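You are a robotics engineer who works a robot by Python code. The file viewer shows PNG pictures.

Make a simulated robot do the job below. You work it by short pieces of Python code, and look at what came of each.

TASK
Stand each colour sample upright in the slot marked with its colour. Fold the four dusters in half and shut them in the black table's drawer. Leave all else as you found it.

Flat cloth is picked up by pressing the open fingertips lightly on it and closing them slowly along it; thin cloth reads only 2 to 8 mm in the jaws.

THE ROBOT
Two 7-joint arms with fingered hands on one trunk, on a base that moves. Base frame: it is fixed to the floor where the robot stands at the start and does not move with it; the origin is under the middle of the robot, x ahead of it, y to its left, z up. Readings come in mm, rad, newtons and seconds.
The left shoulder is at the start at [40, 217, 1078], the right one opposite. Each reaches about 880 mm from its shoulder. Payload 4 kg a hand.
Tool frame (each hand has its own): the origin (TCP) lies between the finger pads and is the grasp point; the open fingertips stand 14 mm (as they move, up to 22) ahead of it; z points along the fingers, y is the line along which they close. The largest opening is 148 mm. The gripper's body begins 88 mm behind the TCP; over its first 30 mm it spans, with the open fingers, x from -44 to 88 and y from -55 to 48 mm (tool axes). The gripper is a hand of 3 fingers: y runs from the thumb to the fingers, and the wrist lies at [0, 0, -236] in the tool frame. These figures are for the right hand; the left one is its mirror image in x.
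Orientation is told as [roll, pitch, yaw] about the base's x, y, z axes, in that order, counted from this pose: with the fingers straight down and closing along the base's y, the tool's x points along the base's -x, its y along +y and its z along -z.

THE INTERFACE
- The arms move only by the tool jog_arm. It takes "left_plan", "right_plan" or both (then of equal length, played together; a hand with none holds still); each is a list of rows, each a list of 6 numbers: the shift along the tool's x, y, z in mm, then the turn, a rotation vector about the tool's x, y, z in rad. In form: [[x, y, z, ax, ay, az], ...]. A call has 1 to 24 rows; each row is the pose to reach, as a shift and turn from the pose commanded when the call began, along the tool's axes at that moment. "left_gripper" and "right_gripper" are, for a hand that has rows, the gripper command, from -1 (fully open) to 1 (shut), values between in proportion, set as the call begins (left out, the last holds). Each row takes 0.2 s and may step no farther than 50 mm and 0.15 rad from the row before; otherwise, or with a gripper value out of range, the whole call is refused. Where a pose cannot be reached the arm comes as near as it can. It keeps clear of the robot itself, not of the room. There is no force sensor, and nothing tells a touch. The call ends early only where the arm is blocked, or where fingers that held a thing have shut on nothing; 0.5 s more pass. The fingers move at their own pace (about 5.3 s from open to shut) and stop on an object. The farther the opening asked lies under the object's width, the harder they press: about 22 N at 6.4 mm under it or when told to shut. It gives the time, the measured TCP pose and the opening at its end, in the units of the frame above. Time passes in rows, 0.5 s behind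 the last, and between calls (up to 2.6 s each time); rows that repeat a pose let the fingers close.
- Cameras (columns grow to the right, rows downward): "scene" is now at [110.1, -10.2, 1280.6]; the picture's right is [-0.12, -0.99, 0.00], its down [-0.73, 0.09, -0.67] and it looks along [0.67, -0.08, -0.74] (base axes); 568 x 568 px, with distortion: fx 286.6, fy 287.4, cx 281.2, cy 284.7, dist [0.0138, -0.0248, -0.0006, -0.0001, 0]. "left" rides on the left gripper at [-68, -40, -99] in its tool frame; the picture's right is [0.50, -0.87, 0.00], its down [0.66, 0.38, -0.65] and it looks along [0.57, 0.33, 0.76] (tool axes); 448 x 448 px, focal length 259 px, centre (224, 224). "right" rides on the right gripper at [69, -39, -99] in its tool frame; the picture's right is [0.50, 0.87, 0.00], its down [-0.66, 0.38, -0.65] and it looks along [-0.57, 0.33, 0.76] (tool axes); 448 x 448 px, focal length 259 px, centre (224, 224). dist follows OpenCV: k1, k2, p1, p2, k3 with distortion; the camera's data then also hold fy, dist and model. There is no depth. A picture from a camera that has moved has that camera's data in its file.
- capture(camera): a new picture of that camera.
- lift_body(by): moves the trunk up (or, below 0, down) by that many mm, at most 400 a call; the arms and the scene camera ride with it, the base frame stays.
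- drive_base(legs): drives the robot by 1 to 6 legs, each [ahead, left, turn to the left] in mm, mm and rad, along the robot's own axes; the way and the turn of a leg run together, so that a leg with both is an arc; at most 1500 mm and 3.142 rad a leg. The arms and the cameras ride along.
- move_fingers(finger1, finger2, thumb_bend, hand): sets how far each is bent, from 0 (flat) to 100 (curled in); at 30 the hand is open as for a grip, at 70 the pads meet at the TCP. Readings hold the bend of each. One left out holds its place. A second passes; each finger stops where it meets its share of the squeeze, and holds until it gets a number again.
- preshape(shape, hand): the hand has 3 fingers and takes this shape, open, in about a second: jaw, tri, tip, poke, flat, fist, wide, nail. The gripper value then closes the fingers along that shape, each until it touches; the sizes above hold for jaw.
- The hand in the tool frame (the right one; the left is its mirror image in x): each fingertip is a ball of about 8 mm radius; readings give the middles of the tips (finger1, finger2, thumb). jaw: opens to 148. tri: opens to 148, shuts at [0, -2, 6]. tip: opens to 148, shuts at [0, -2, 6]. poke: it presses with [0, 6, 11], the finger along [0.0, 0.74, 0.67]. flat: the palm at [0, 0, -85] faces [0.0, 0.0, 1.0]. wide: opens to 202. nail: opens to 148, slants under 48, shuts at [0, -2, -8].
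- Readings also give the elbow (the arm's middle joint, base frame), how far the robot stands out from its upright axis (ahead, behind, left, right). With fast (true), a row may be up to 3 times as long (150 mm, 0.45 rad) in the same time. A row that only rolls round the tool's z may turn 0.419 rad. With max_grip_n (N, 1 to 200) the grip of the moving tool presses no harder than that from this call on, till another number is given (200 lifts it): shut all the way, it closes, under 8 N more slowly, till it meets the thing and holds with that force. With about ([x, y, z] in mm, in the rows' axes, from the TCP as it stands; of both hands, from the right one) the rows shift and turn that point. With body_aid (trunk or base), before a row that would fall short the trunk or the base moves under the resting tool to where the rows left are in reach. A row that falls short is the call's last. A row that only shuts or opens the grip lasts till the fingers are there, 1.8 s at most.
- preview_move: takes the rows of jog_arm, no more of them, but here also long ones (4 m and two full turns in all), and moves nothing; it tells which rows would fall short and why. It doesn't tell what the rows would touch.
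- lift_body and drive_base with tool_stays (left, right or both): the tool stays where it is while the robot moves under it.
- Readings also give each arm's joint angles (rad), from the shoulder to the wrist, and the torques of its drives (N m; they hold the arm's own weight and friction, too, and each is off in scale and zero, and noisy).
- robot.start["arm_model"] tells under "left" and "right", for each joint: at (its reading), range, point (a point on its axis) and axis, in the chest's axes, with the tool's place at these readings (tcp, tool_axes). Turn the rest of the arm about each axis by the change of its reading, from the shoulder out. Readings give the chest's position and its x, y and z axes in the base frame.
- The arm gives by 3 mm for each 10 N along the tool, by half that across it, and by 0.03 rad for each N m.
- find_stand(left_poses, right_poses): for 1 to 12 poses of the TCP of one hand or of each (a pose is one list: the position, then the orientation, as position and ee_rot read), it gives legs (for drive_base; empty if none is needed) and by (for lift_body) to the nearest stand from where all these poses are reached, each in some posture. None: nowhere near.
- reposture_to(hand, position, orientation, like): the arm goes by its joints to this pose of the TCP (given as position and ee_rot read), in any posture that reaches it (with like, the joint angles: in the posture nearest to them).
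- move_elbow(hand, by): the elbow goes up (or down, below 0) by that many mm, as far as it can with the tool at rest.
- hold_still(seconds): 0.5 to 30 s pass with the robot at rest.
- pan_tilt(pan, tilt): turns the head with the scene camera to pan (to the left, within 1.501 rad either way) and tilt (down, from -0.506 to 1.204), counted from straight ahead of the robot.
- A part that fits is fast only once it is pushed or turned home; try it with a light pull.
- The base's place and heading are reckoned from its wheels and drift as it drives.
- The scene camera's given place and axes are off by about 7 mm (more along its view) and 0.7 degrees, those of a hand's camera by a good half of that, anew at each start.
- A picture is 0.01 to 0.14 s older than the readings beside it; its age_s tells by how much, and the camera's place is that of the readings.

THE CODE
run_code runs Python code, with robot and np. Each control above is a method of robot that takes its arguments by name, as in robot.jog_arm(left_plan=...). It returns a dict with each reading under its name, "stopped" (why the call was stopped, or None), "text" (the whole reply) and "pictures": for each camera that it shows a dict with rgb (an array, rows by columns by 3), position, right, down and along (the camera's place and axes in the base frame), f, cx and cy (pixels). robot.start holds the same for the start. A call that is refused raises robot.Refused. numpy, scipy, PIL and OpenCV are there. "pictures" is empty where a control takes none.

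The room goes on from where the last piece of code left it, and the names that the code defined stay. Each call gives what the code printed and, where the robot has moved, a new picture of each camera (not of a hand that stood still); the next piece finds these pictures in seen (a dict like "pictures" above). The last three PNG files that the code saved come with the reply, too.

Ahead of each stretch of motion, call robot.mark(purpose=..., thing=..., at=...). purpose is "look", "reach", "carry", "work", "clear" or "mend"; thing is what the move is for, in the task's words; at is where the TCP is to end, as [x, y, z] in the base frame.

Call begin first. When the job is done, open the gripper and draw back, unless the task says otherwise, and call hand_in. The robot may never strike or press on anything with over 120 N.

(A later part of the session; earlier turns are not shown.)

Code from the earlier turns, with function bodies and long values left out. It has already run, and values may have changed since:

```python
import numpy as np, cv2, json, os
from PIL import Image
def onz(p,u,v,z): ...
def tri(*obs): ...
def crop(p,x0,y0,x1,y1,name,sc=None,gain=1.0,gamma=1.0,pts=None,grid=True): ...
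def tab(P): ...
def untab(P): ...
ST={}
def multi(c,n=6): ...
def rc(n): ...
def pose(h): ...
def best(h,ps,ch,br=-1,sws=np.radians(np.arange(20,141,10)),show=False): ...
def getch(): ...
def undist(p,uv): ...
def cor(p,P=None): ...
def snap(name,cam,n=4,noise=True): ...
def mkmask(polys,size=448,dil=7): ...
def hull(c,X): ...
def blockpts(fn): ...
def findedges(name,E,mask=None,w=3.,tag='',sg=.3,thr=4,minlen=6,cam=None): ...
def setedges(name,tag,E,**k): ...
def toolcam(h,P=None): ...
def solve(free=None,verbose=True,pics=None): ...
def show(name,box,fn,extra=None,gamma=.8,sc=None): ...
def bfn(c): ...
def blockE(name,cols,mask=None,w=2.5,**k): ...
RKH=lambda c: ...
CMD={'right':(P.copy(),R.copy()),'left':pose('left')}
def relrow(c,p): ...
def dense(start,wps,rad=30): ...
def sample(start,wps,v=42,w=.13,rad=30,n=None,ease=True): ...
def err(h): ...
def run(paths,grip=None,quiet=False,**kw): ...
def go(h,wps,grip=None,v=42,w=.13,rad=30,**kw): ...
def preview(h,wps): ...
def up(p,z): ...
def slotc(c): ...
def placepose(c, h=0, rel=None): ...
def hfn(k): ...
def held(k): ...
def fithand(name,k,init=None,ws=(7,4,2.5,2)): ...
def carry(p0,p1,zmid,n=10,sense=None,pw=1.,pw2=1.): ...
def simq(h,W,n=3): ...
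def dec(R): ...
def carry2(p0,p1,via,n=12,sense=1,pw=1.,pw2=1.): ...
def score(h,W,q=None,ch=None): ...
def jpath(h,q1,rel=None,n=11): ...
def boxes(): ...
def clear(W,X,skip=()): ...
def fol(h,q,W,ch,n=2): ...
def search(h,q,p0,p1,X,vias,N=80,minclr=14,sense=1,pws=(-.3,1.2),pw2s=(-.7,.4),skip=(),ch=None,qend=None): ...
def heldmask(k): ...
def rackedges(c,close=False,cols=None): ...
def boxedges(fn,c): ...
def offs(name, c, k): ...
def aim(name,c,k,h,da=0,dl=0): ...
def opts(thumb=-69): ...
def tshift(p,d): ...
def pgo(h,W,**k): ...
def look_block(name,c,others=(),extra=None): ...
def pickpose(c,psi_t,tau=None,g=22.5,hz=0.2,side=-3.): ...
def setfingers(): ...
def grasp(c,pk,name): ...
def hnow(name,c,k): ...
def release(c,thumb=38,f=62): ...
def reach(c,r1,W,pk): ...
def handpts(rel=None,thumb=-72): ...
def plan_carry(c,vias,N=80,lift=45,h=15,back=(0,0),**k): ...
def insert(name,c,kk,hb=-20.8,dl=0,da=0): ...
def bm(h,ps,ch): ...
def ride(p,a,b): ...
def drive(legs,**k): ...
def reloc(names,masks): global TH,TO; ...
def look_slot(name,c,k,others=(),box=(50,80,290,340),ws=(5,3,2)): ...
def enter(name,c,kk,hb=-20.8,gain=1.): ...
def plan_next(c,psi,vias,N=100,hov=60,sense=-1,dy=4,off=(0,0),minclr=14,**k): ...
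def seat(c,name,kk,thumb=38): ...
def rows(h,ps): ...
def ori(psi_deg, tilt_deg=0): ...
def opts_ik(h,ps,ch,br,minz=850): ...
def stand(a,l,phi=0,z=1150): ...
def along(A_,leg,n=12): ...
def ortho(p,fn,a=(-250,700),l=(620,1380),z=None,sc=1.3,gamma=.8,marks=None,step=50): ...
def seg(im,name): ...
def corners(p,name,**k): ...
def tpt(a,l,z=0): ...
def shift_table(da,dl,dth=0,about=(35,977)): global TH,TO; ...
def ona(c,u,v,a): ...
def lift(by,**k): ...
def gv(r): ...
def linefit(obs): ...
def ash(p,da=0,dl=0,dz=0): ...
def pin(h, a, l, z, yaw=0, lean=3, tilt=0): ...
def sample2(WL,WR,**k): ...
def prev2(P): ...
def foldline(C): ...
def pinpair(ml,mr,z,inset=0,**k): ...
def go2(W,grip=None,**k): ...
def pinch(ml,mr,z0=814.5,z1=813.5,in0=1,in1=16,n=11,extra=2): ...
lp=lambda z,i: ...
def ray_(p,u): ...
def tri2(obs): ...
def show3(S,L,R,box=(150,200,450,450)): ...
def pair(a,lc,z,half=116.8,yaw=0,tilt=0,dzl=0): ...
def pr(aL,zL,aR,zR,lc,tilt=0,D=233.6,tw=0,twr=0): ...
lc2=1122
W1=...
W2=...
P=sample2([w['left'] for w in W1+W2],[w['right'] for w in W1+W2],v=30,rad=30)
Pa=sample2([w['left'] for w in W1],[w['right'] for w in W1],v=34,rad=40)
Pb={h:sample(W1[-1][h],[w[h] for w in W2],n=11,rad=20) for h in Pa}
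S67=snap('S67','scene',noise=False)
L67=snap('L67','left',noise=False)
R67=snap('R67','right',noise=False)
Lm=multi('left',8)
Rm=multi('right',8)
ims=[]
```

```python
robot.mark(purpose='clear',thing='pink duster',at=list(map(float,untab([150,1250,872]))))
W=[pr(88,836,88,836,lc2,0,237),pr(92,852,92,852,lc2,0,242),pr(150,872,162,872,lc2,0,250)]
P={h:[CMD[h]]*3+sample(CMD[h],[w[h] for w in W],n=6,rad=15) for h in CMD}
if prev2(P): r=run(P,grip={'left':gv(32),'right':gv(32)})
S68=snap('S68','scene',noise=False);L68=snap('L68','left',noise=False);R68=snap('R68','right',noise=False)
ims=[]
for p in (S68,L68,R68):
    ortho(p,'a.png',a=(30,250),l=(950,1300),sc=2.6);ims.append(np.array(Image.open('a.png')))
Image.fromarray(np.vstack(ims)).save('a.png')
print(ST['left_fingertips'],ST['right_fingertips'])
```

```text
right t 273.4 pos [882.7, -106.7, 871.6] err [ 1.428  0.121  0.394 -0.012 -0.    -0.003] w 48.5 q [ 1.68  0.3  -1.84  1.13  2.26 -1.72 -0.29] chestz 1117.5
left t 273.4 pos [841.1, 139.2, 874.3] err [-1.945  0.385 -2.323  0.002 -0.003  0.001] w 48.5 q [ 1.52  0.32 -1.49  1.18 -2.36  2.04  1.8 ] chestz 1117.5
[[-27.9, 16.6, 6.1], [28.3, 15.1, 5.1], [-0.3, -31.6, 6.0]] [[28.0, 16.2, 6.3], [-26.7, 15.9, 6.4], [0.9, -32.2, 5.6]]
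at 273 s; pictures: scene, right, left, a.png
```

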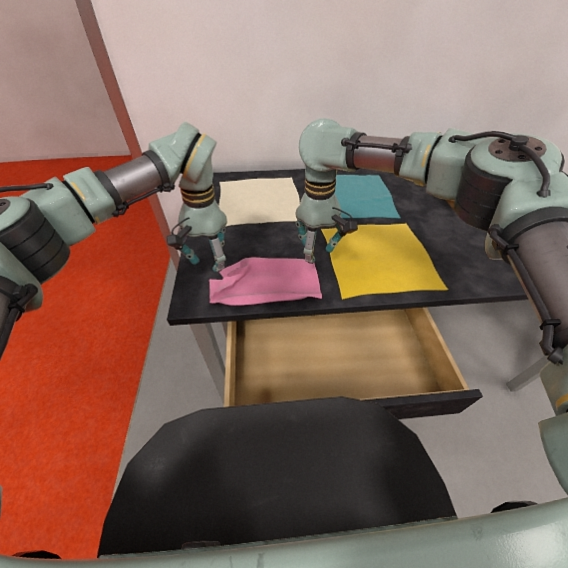

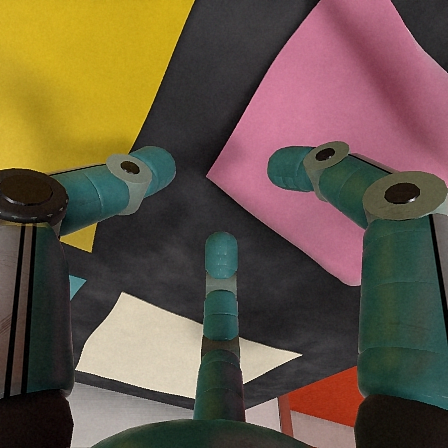

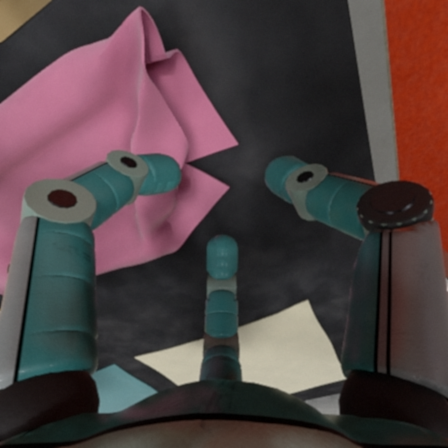

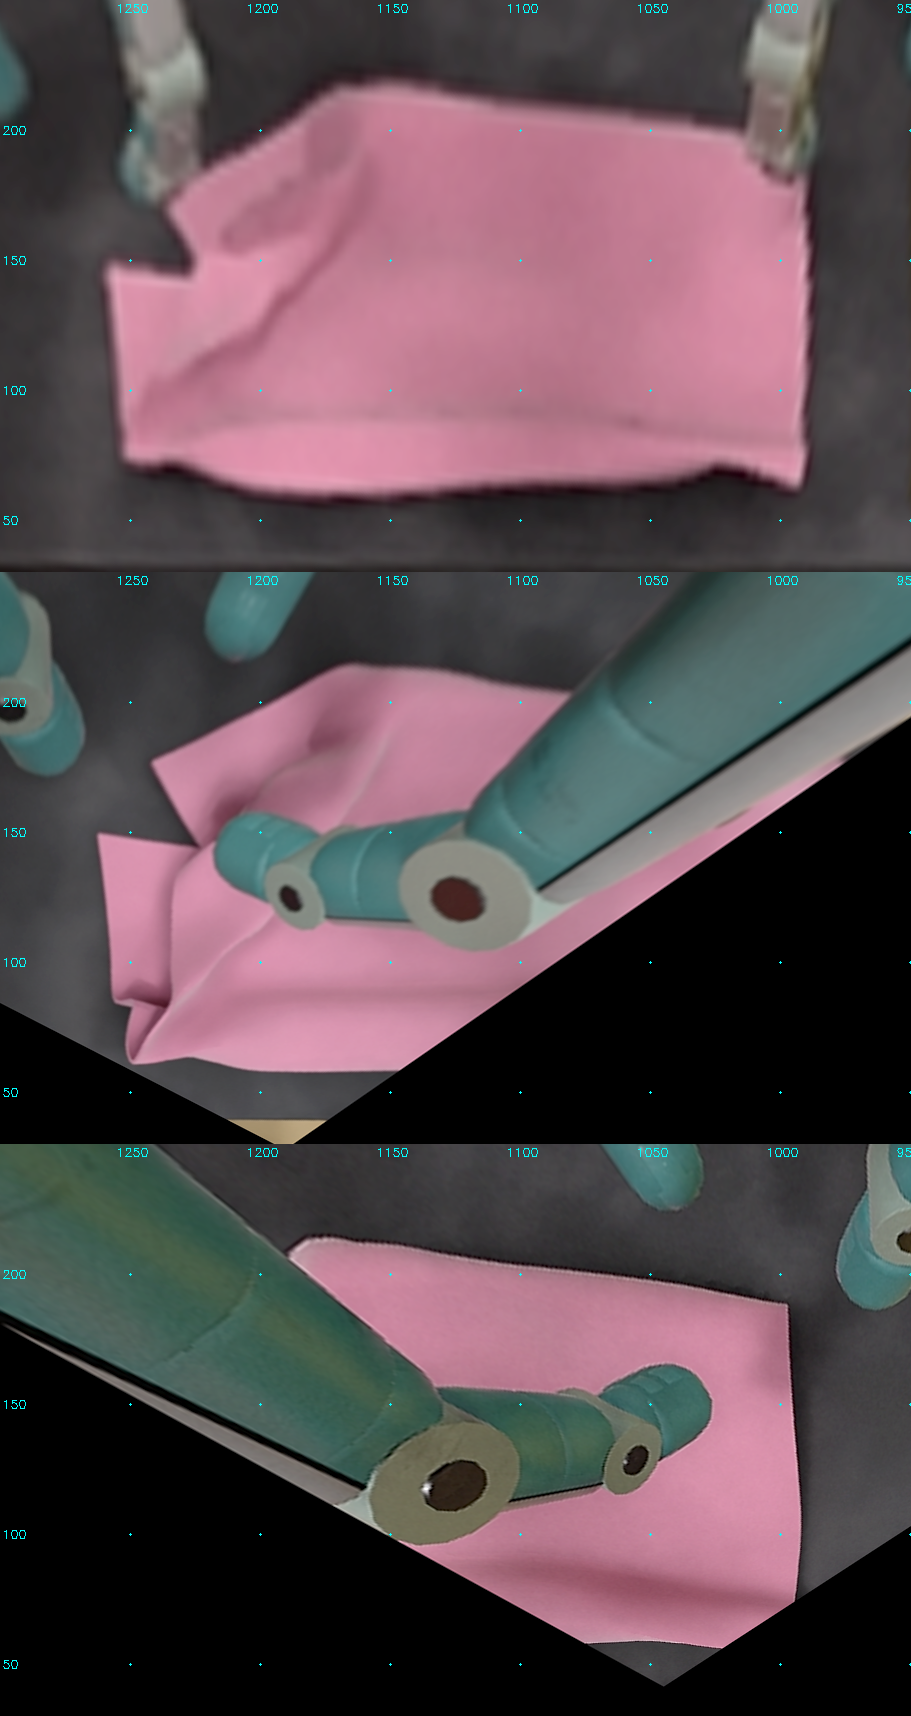

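```python
def ydir(h,tw):
    t=np.radians(tw);return np.array([np.sin(t),-np.cos(t)]) if h=='left' else np.array([-np.sin(t),np.cos(t)])
def cpose(h,c,tw,z,r=8,tilt=0):
    # the midpoint between the two fingers stands over c
    return pin(h,*(np.array(c)-ydir(h,tw)*r/2),z,tw,tilt=tilt)
def cclose(C,TW,Z,r0,dz=-1,extra=2):
    n=int(round((r0-8)/2.8))+1;P={h:[cpose(h,C[h],TW[h],Z[h]+dz*t,r0+(8-r0)*t) for t in list(np.linspace(0,1,n+1)[1:])+[1]*extra] for h in C}
    r=run(P,grip={h:1 for h in C})
    for h in C: print(h,ST[h+'_fingertips'],ST[h+'_bend'])
C={'left':(171.5,1207),'right':(165.8,1016.4)};TW={'left':-35,'right':35};Z={'left':811,'right':812.5};r0=28
robot.mark(purpose='reach',thing='pink duster',at=list(map(float,cpose('left',C['left'],TW['left'],Z['left'],r0)[0])))
W=[{h:cpose(h,C[h],TW[h],Z[h]+dz,r0) for h in C} for dz in (24,8)]
P=sample2([w['left'] for w in W],[w['right'] for w in W],v=25,rad=10)
for h in P: P[h]+= [cpose(h,C[h],TW[h],Z[h]+dz,r0) for dz in (3,0)]
if prev2(P): r=run(P,grip={'left':gv(r0),'right':gv(r0)})
L69=snap('L69','left',noise=False);R69=snap('R69','right',noise=False)
for h in C: print(h,tab(pose(h)[0]),ST[h+'_fingertips'])
crop(L69,110,90,340,310,'a.png');crop(R69,110,90,340,310,'b.png')
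```

```text
left t 275.8 pos [874.0, 113.7, 816.6] err [-0.647  1.856 -5.705 -0.    -0.002  0.002] w 40.3 q [ 1.46  0.18 -1.57  0.95 -2.27  1.82  1.16] chestz 1116.2
right t 275.8 pos [893.8, -97.0, 816.1] err [ 0.571  0.913 -3.653 -0.01  -0.012 -0.004] w 40.3 q [ 1.54  0.26 -1.75  1.05  2.09 -1.66 -0.89] chestz 1116.2
left [ 177.766 1217.076  816.6  ] [[-23.6, 12.5, 5.8], [23.7, 14.1, 4.8], [0.2, -28.1, 6.0]]
right [ 172.73  1005.508  816.1  ] [[23.9, 13.4, 5.1], [-24.0, 13.4, 4.4], [0.2, -27.7, 6.4]]
at 276 s; pictures: scene, right, left, a.png, b.png
```

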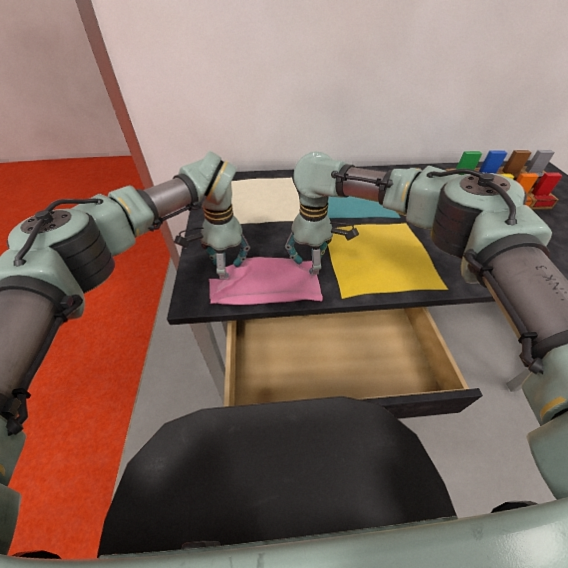

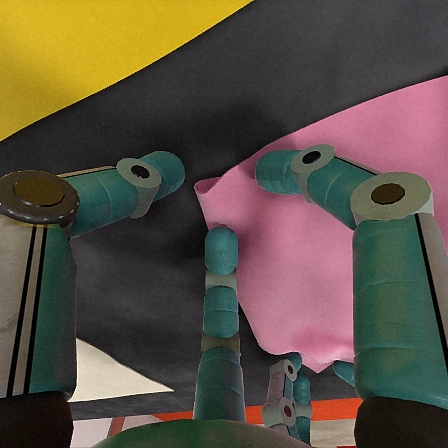

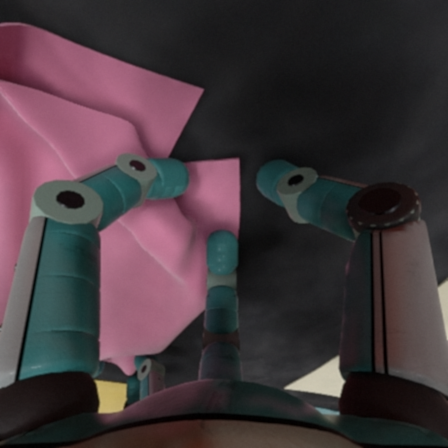

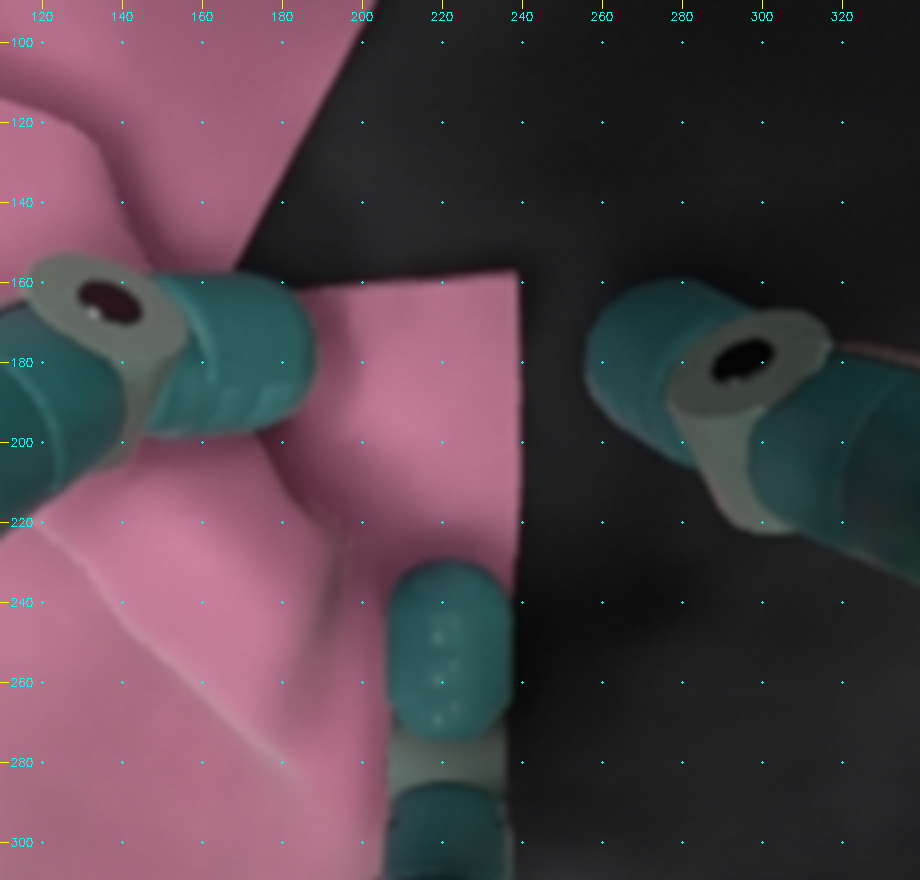

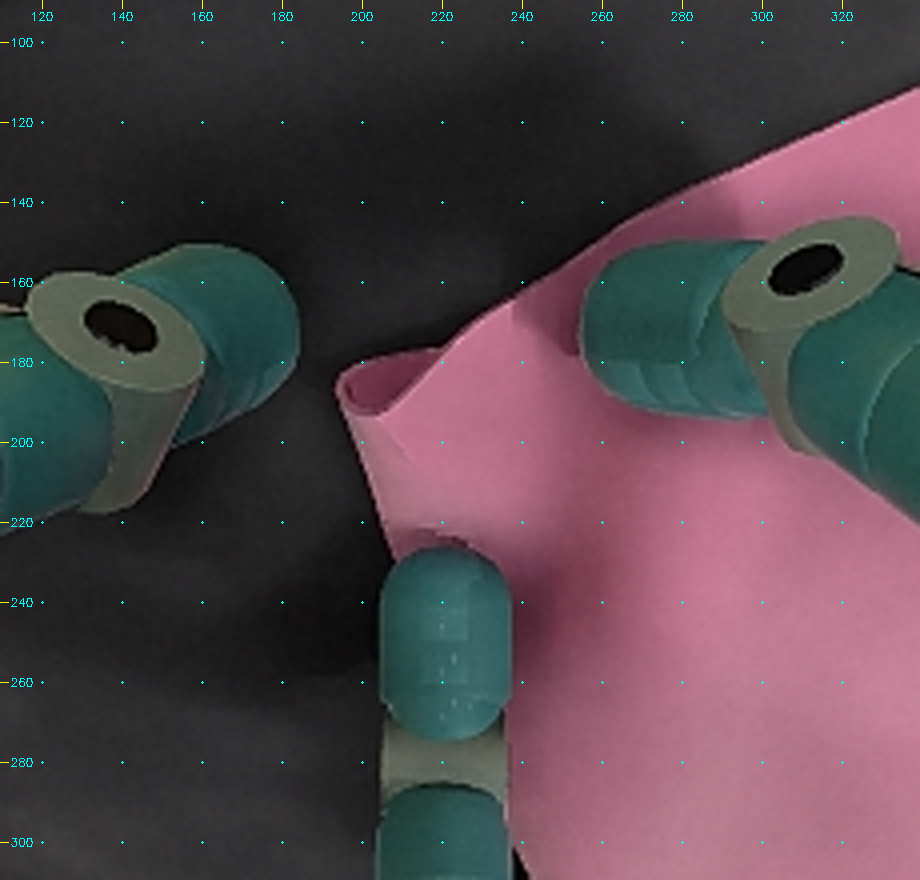

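```python
robot.mark(purpose='work',thing='pink duster',at=list(map(float,cpose('left',C['left'],TW['left'],Z['left'])[0])))
cclose(C,TW,Z,r0,dz=0)
L70=snap('L70','left',noise=False);R70=snap('R70','right',noise=False)
crop(L70,110,90,340,310,'a.png');crop(R70,110,90,340,310,'b.png')
```

```text
left t 279.1 pos [868.9, 106.3, 813.9] err [-1.634  0.932 -2.953  0.002 -0.002  0.002] w 7.4 q [ 1.46  0.19 -1.57  1.   -2.28  1.82  1.2 ] chestz 1116.1
right t 279.1 pos [888.1, -89.9, 815.4] err [ 0.099  0.044 -2.906 -0.006 -0.012 -0.002] w 9.6 q [ 1.55  0.26 -1.76  1.09  2.09 -1.66 -0.85] chestz 1116.1
left [[-9.8, 5.0, 2.7], [10.2, 5.4, 0.9], [-0.4, 4.4, 1.4]] [70.0, 70.0, 70.0]
right [[10.8, 7.9, 2.2], [-13.7, 4.8, 3.9], [-0.2, -2.2, 4.1]] [69.0, 68.0, 71.0]
at 280 s; pictures: scene, right, left, a.png, b.png
```

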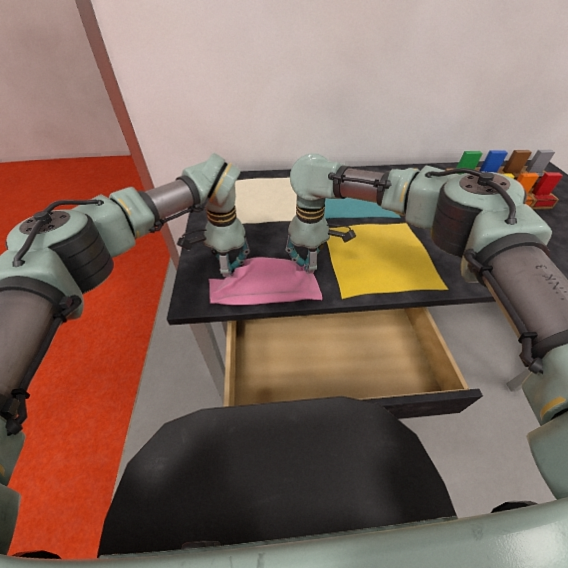

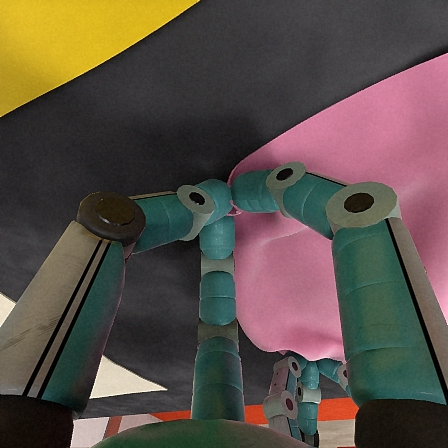

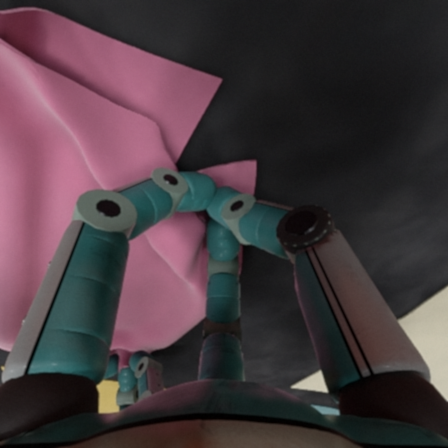

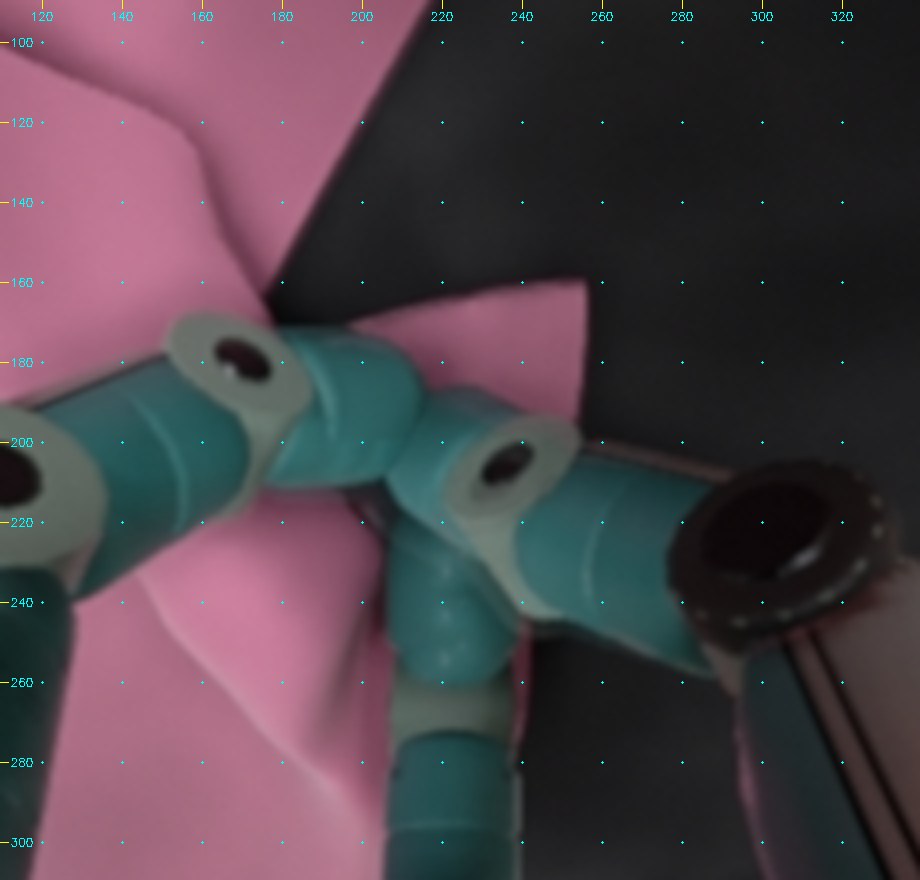

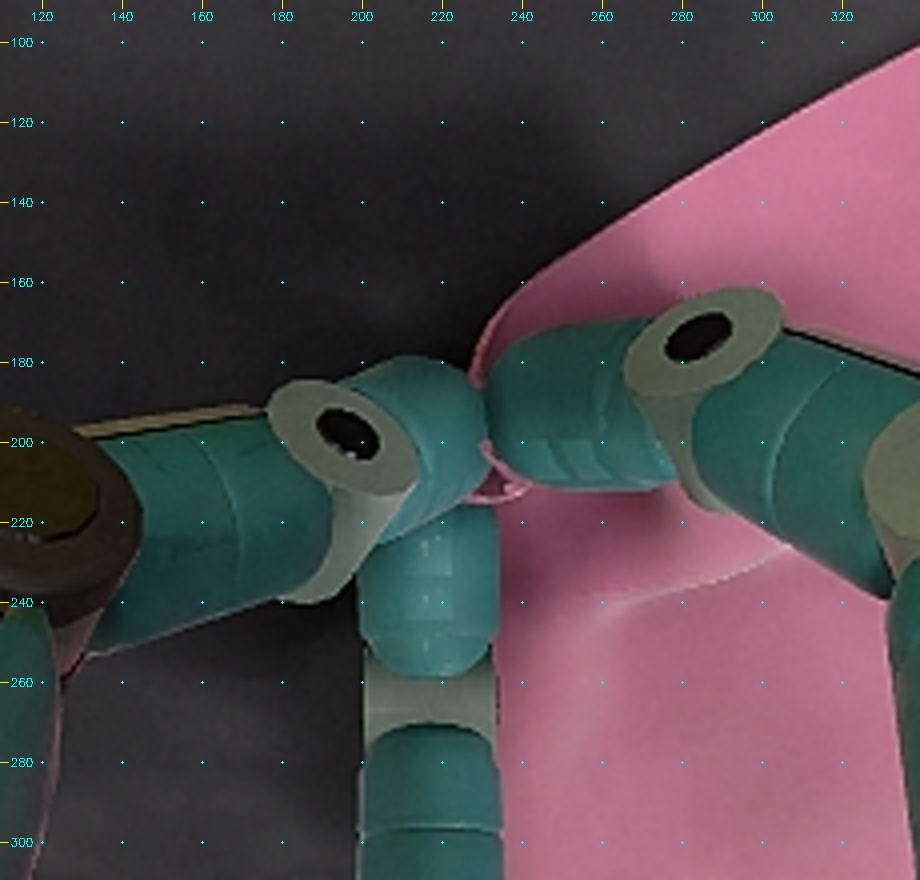

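```python
print(tab(onz(cor(L69),238.5,157,802)),tab(onz(cor(L70),255.5,160,802)))
def cpose(h,c,tw,z,r=8,tilt=0,lean=3):
    # the midpoint between the two fingertips stands over c; z is the TCP height that a 3 degree lean would have
    P,R=pin(h,0,0,0,tw,lean=lean,tilt=tilt);return untab([c[0],c[1],z-6.8])-R@np.array([0,r/2,6.]),R
def cclose(C,TW,Z,r0,r1=8,dz=0,extra=2,lean=3):
    n=int(round((r0-r1)/2.8))+1;P={h:[cpose(h,C[h],TW[h],Z[h]+dz*t,r0+(r1-r0)*t,lean=lean) for t in list(np.linspace(0,1,n+1)[1:])+[1]*extra] for h in C}
    r=run(P,grip={h:(1 if r1<=8 else gv(r1)) for h in C})
    for h in C: print(h,tab(pose(h)[0]),ST[h+'_fingertips'],ST[h+'_bend'])
cL=(174,1203);h='left'
robot.mark(purpose='mend',thing='pink duster',at=list(map(float,cpose(h,cL,-35,810.5,32,lean=13)[0])))
P=[cpose(h,cL,-35,z,r,lean=le) for z,r,le in [(822,8,4),(828,12,6),(830,18,9),(830,24,12),(829,28,13),(827,32,13),(824,32,13),(821,32,13),(818,32,13),(814,32,13),(810.5,32,13)]]
r=run({h:P},grip={h:gv(32)});print(tab(pose(h)[0]),ST['left_fingertips'])
L71=snap('L71','left',noise=False)
robot.mark(purpose='work',thing='pink duster',at=list(map(float,cpose(h,cL,-35,810.5,20,lean=13)[0])))
cclose({h:cL},{h:-35},{h:810.5},32,20,extra=0,lean=13)
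L72=snap('L72','left',noise=False)
crop(L71,110,90,340,310,'a.png');crop(L72,110,90,340,310,'b.png')
```

```text
[ 176.281 1242.409  802.   ] [ 177.847 1238.387  802.   ]
left t 282.4 pos [876.3, 110.2, 819.3] err [-1.306  1.094 -6.569 -0.005  0.     0.   ] w 48.0 q [ 1.49  0.15 -1.65  1.04 -2.38  1.83  1.29] chestz 1116.1
[ 179.639 1213.331  819.3  ] [[-28.6, 15.1, 6.1], [27.0, 15.4, 5.9], [0.1, -32.3, 6.8]]
left t 284.0 pos [873.9, 106.6, 817.0] err [-1.715 -0.192 -5.297 -0.002  0.     0.   ] w 23.8 q [ 1.49  0.15 -1.66  1.06 -2.39  1.83  1.31] chestz 1116.1
left [ 176.834 1210.037  817.   ] [[-15.8, 8.6, 5.1], [14.6, 7.8, 4.7], [0.1, -20.3, 5.7]] [65.0, 65.0, 63.0]
at 284 s; pictures: scene, left, a.png, b.png
```

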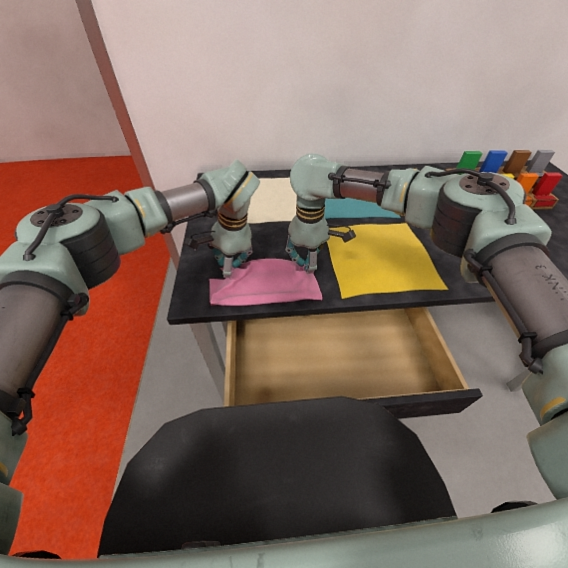

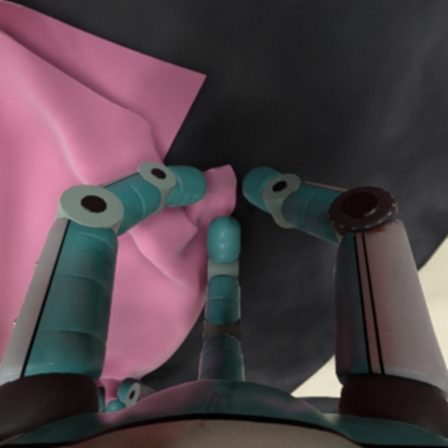

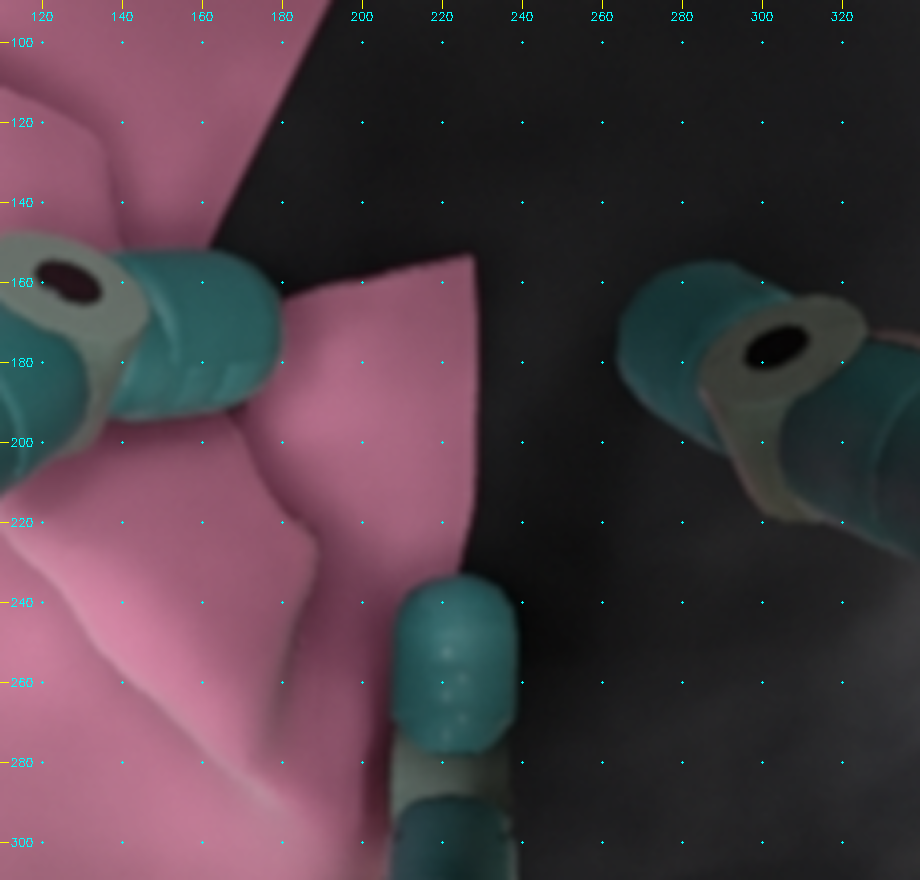

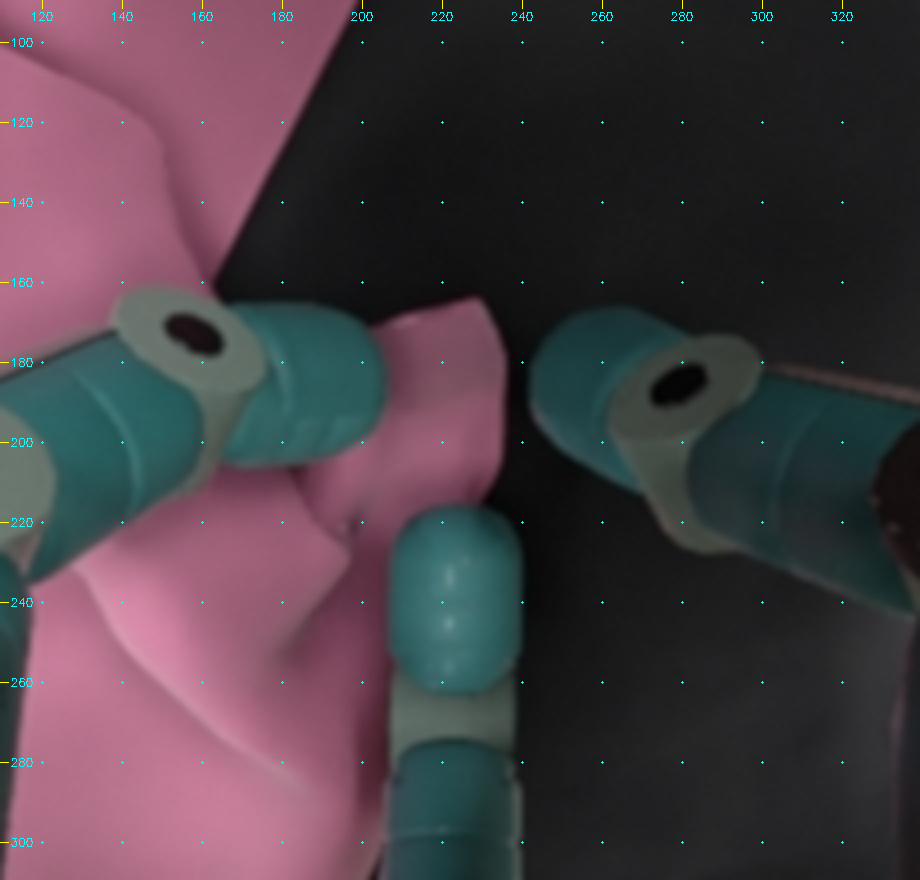

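```python
cclose({h:cL},{h:-35},{h:810.5},20,8,extra=2,lean=13)
L73=snap('L73','left',noise=False)
crop(L73,110,90,340,310,'a.png')
W=[{'left':cpose('left',(170,1208),-35,850,8,lean=9),'right':cpose('right',(166,1014),35,850,8)}]
robot.mark(purpose='carry',thing='pink duster',at=list(map(float,W[-1]['left'][0])))
r=go2(W,v=14)
S74=snap('S74','scene',noise=False);L74=snap('L74','left',noise=False);R74=snap('R74','right',noise=False)
crop(S74,180,210,360,320,'b.png')
print(ST['left_fingertips'],ST['right_fingertips'])
```

```text
left t 285.7 pos [872.7, 101.8, 817.6] err [-0.498 -1.654 -6.96   0.003  0.005 -0.001] w 0.0 q [ 1.49  0.15 -1.66  1.07 -2.4   1.83  1.33] chestz 1116.1
left [ 175.08  1205.411  817.6  ] [[-9.0, 4.0, 6.0], [4.9, -1.2, 2.5], [0.5, -8.9, 7.2]] [69.0, 72.0, 70.0]
left t 287.2 pos [866.4, 106.2, 852.3] err [-1.986  0.913 -2.725  0.002  0.     0.   ] w 0.0 q [ 1.55  0.19 -1.63  1.1  -2.32  1.88  1.27] chestz 1116.0
right t 287.2 pos [887.1, -92.6, 850.0] err [ 1.43   0.575 -0.63  -0.01  -0.009 -0.002] w 9.6 q [ 1.6   0.28 -1.74  1.12  2.15 -1.72 -0.82] chestz 1116.0
[[-3.3, 3.3, 3.9], [6.0, -1.3, 2.5], [-0.4, -8.2, 5.8]] [[10.8, 7.9, 2.2], [-13.7, 4.8, 3.9], [-0.2, -2.2, 4.1]]
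at 287 s; pictures: scene, right, left, a.png, b.png
```

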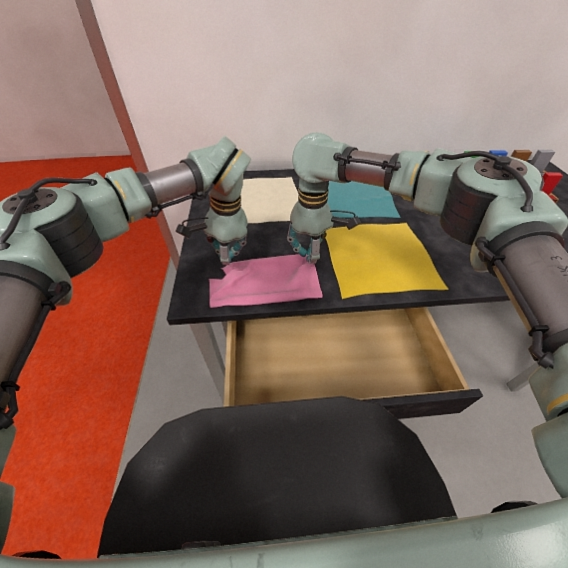

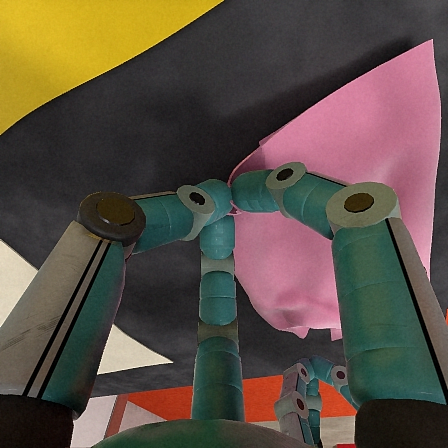

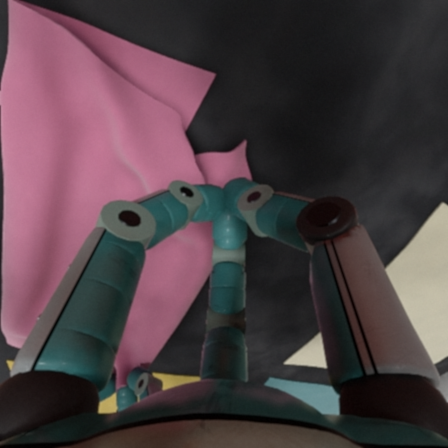

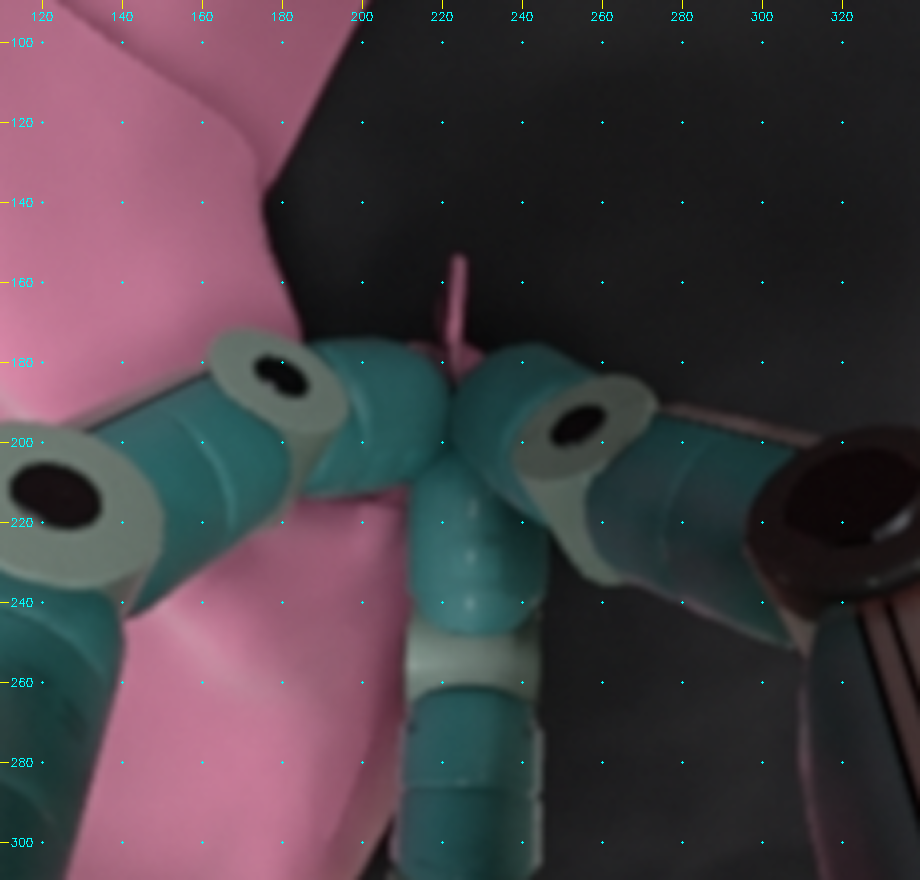

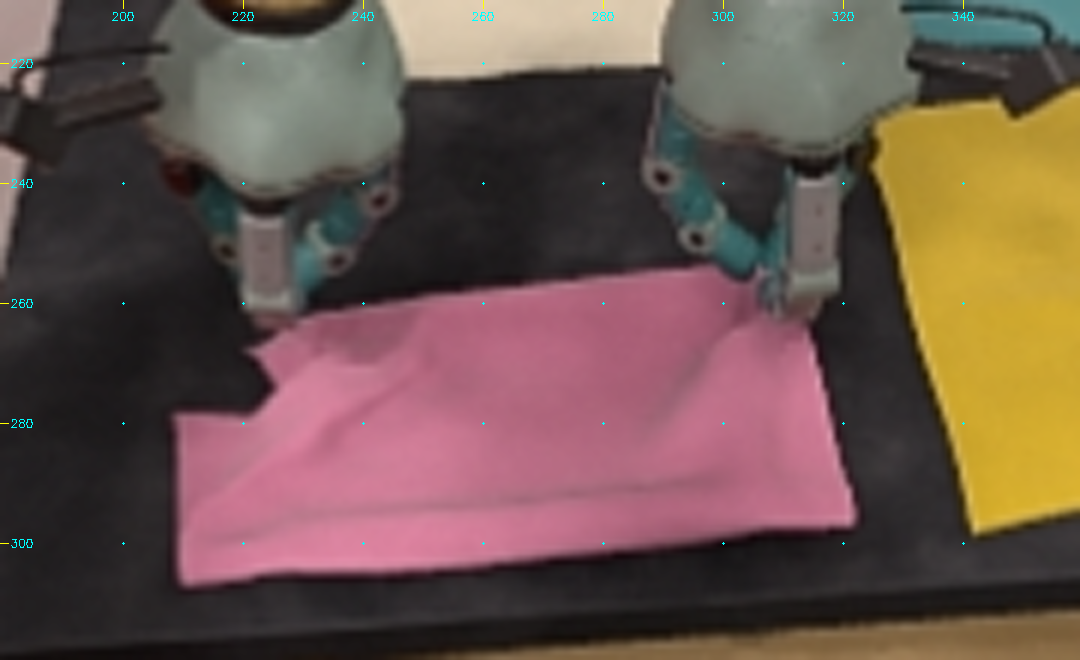

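```python
ims=[]
for p in (S74,L74):
    ortho(p,'a.png',a=(40,240),l=(1080,1300),sc=4,step=20);ims.append(np.array(Image.open('a.png')))
Image.fromarray(np.hstack(ims)).save('a.png')
crop(multi('left',8),60,40,300,280,'b.png',gamma=.9)
print(tri((cor(S74),220.5,267.5),(cor(L74),246,140)), tab(tri((cor(S74),220.5,267.5),(cor(L74),246,140))[0]))
```

```text
(array([878.629, 131.772, 798.864]), [array([-0.8,  0.7]), array([0.6, 4.5])]) [ 184.482 1234.481  798.864]
at 287 s; pictures: a.png, b.png
```

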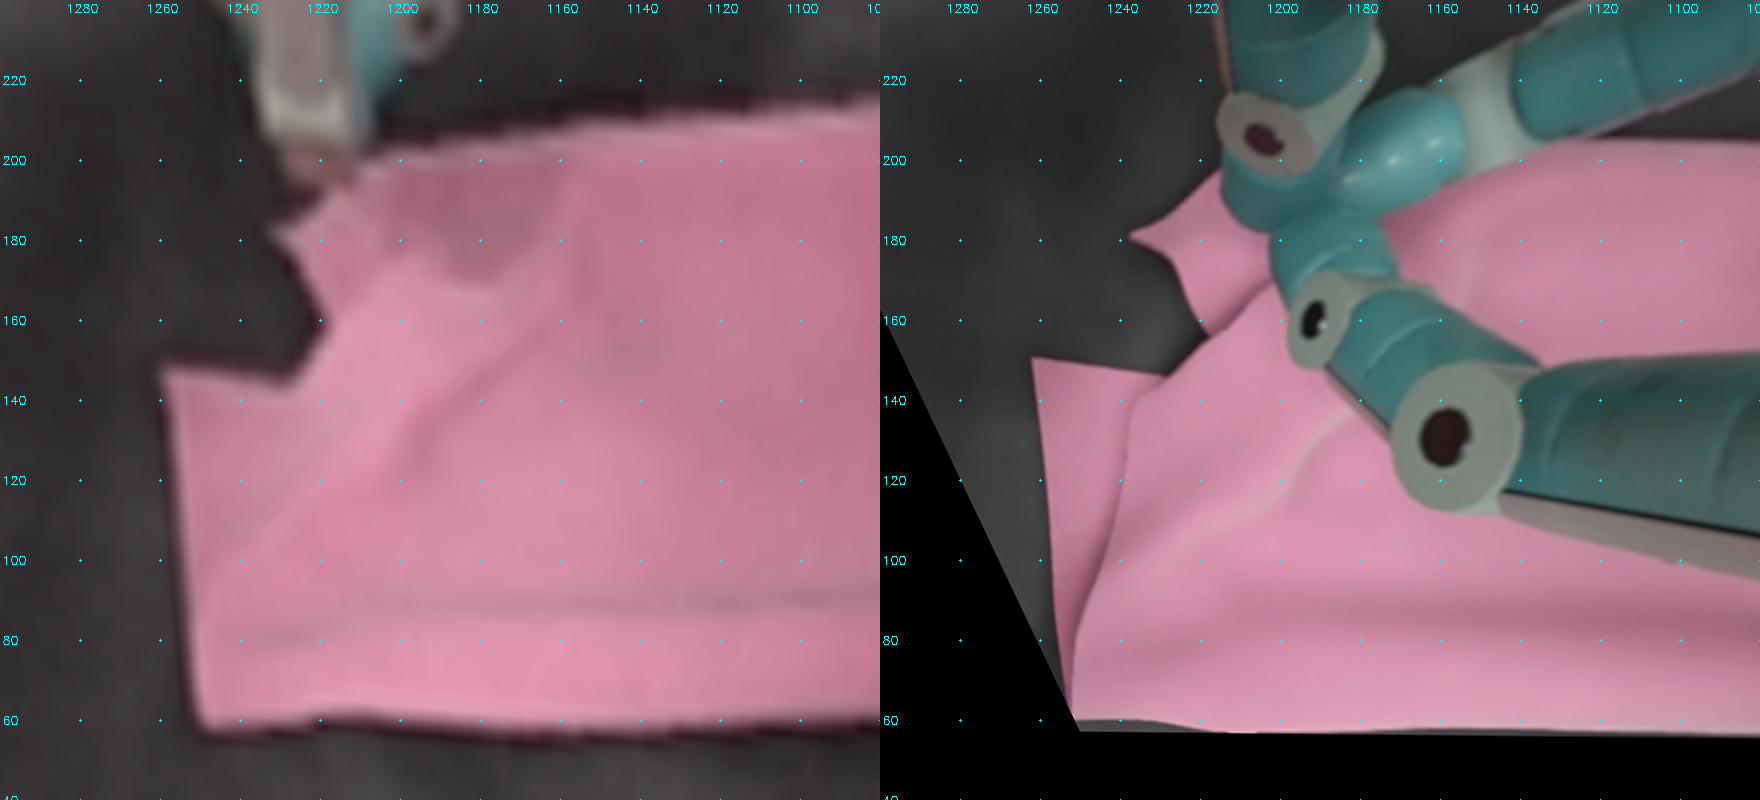

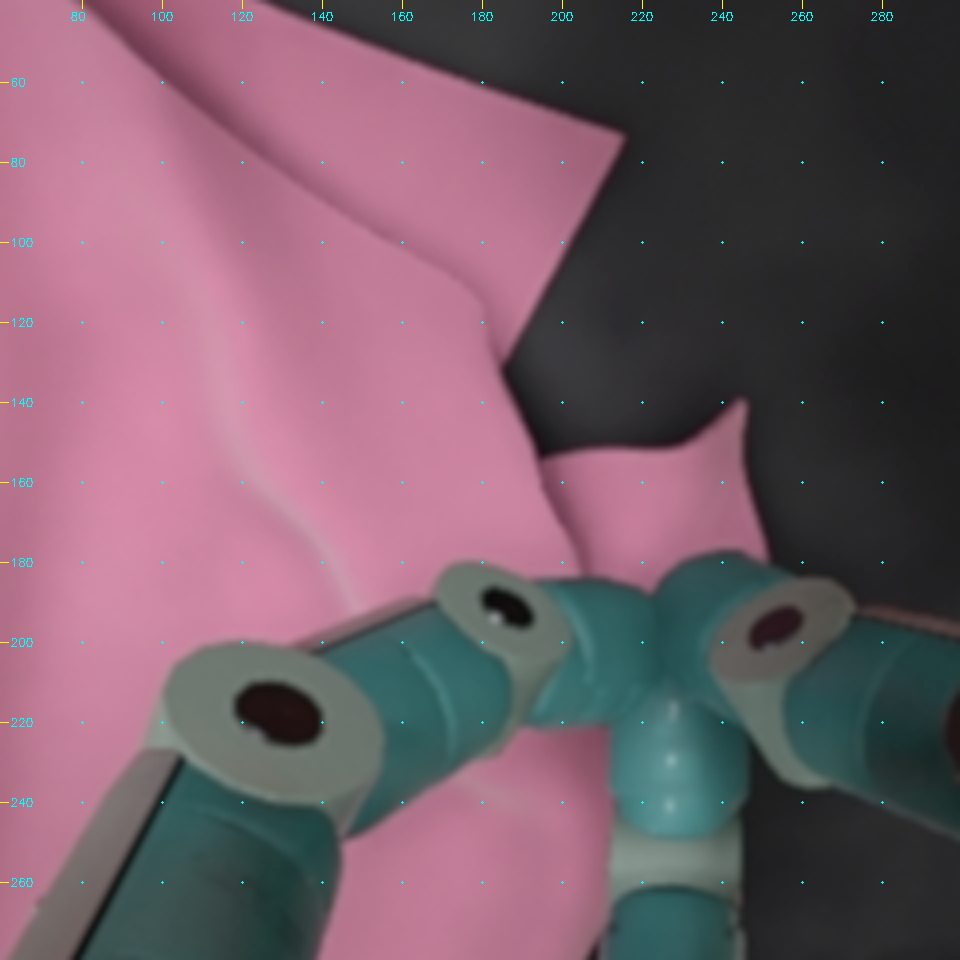

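```python
cL=(165,1203);h='left';tw=14
robot.mark(purpose='mend',thing='pink duster',at=list(map(float,cpose(h,cL,tw,811.5,33,lean=6)[0])))
P=[cpose(h,c_,t_,z,r,lean=le) for c_,t_,z,r,le in [((169,1207),-31,850,10,9),((168,1206),-24,849,13,8),((167,1205),-17,847,16,8),((166,1204),-10,845,19,7),(cL,-3,842,22,7),(cL,4,838,25,6),(cL,10,834,28,6),(cL,14,829,31,6),(cL,14,824,33,6),(cL,14,819,33,6),(cL,14,814.5,33,6),(cL,14,811.5,33,6)]]
r=run({h:P},grip={h:gv(33)});print(tab(pose(h)[0]),ST['left_fingertips'])
L75=snap('L75','left',noise=False)
robot.mark(purpose='work',thing='pink duster',at=list(map(float,cpose(h,cL,tw,811.5,8,lean=6)[0])))
cclose({h:cL},{h:tw},{h:811.5},33,8,extra=2,lean=6)
L76=snap('L76','left',noise=False)
crop(L75,110,90,340,310,'a.png');crop(L76,110,90,340,310,'b.png')
```

```text
left t 290.0 pos [855.4, 111.9, 817.9] err [-2.241 -0.266 -5.511  0.    -0.002 -0.001] w 50.9 q [ 1.44  0.17 -1.52  0.98 -2.39  1.97  1.98] chestz 1116.1
[ 159.083 1217.469  817.9  ] [[-29.1, 16.3, 5.7], [29.1, 16.0, 6.4], [-0.3, -32.4, 5.6]]
left t 292.7 pos [859.2, 101.2, 815.7] err [-2.475 -1.246 -4.509  0.001 -0.002 -0.001] w 6.7 q [ 1.44  0.13 -1.52  0.93 -2.39  1.96  1.97] chestz 1116.0
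left [ 161.602 1206.397  815.7  ] [[-12.9, 7.5, 5.1], [11.9, 6.9, 0.5], [0.7, -2.4, 6.5]] [67.0, 69.0, 70.0]
at 293 s; pictures: scene, left, a.png, b.png
```

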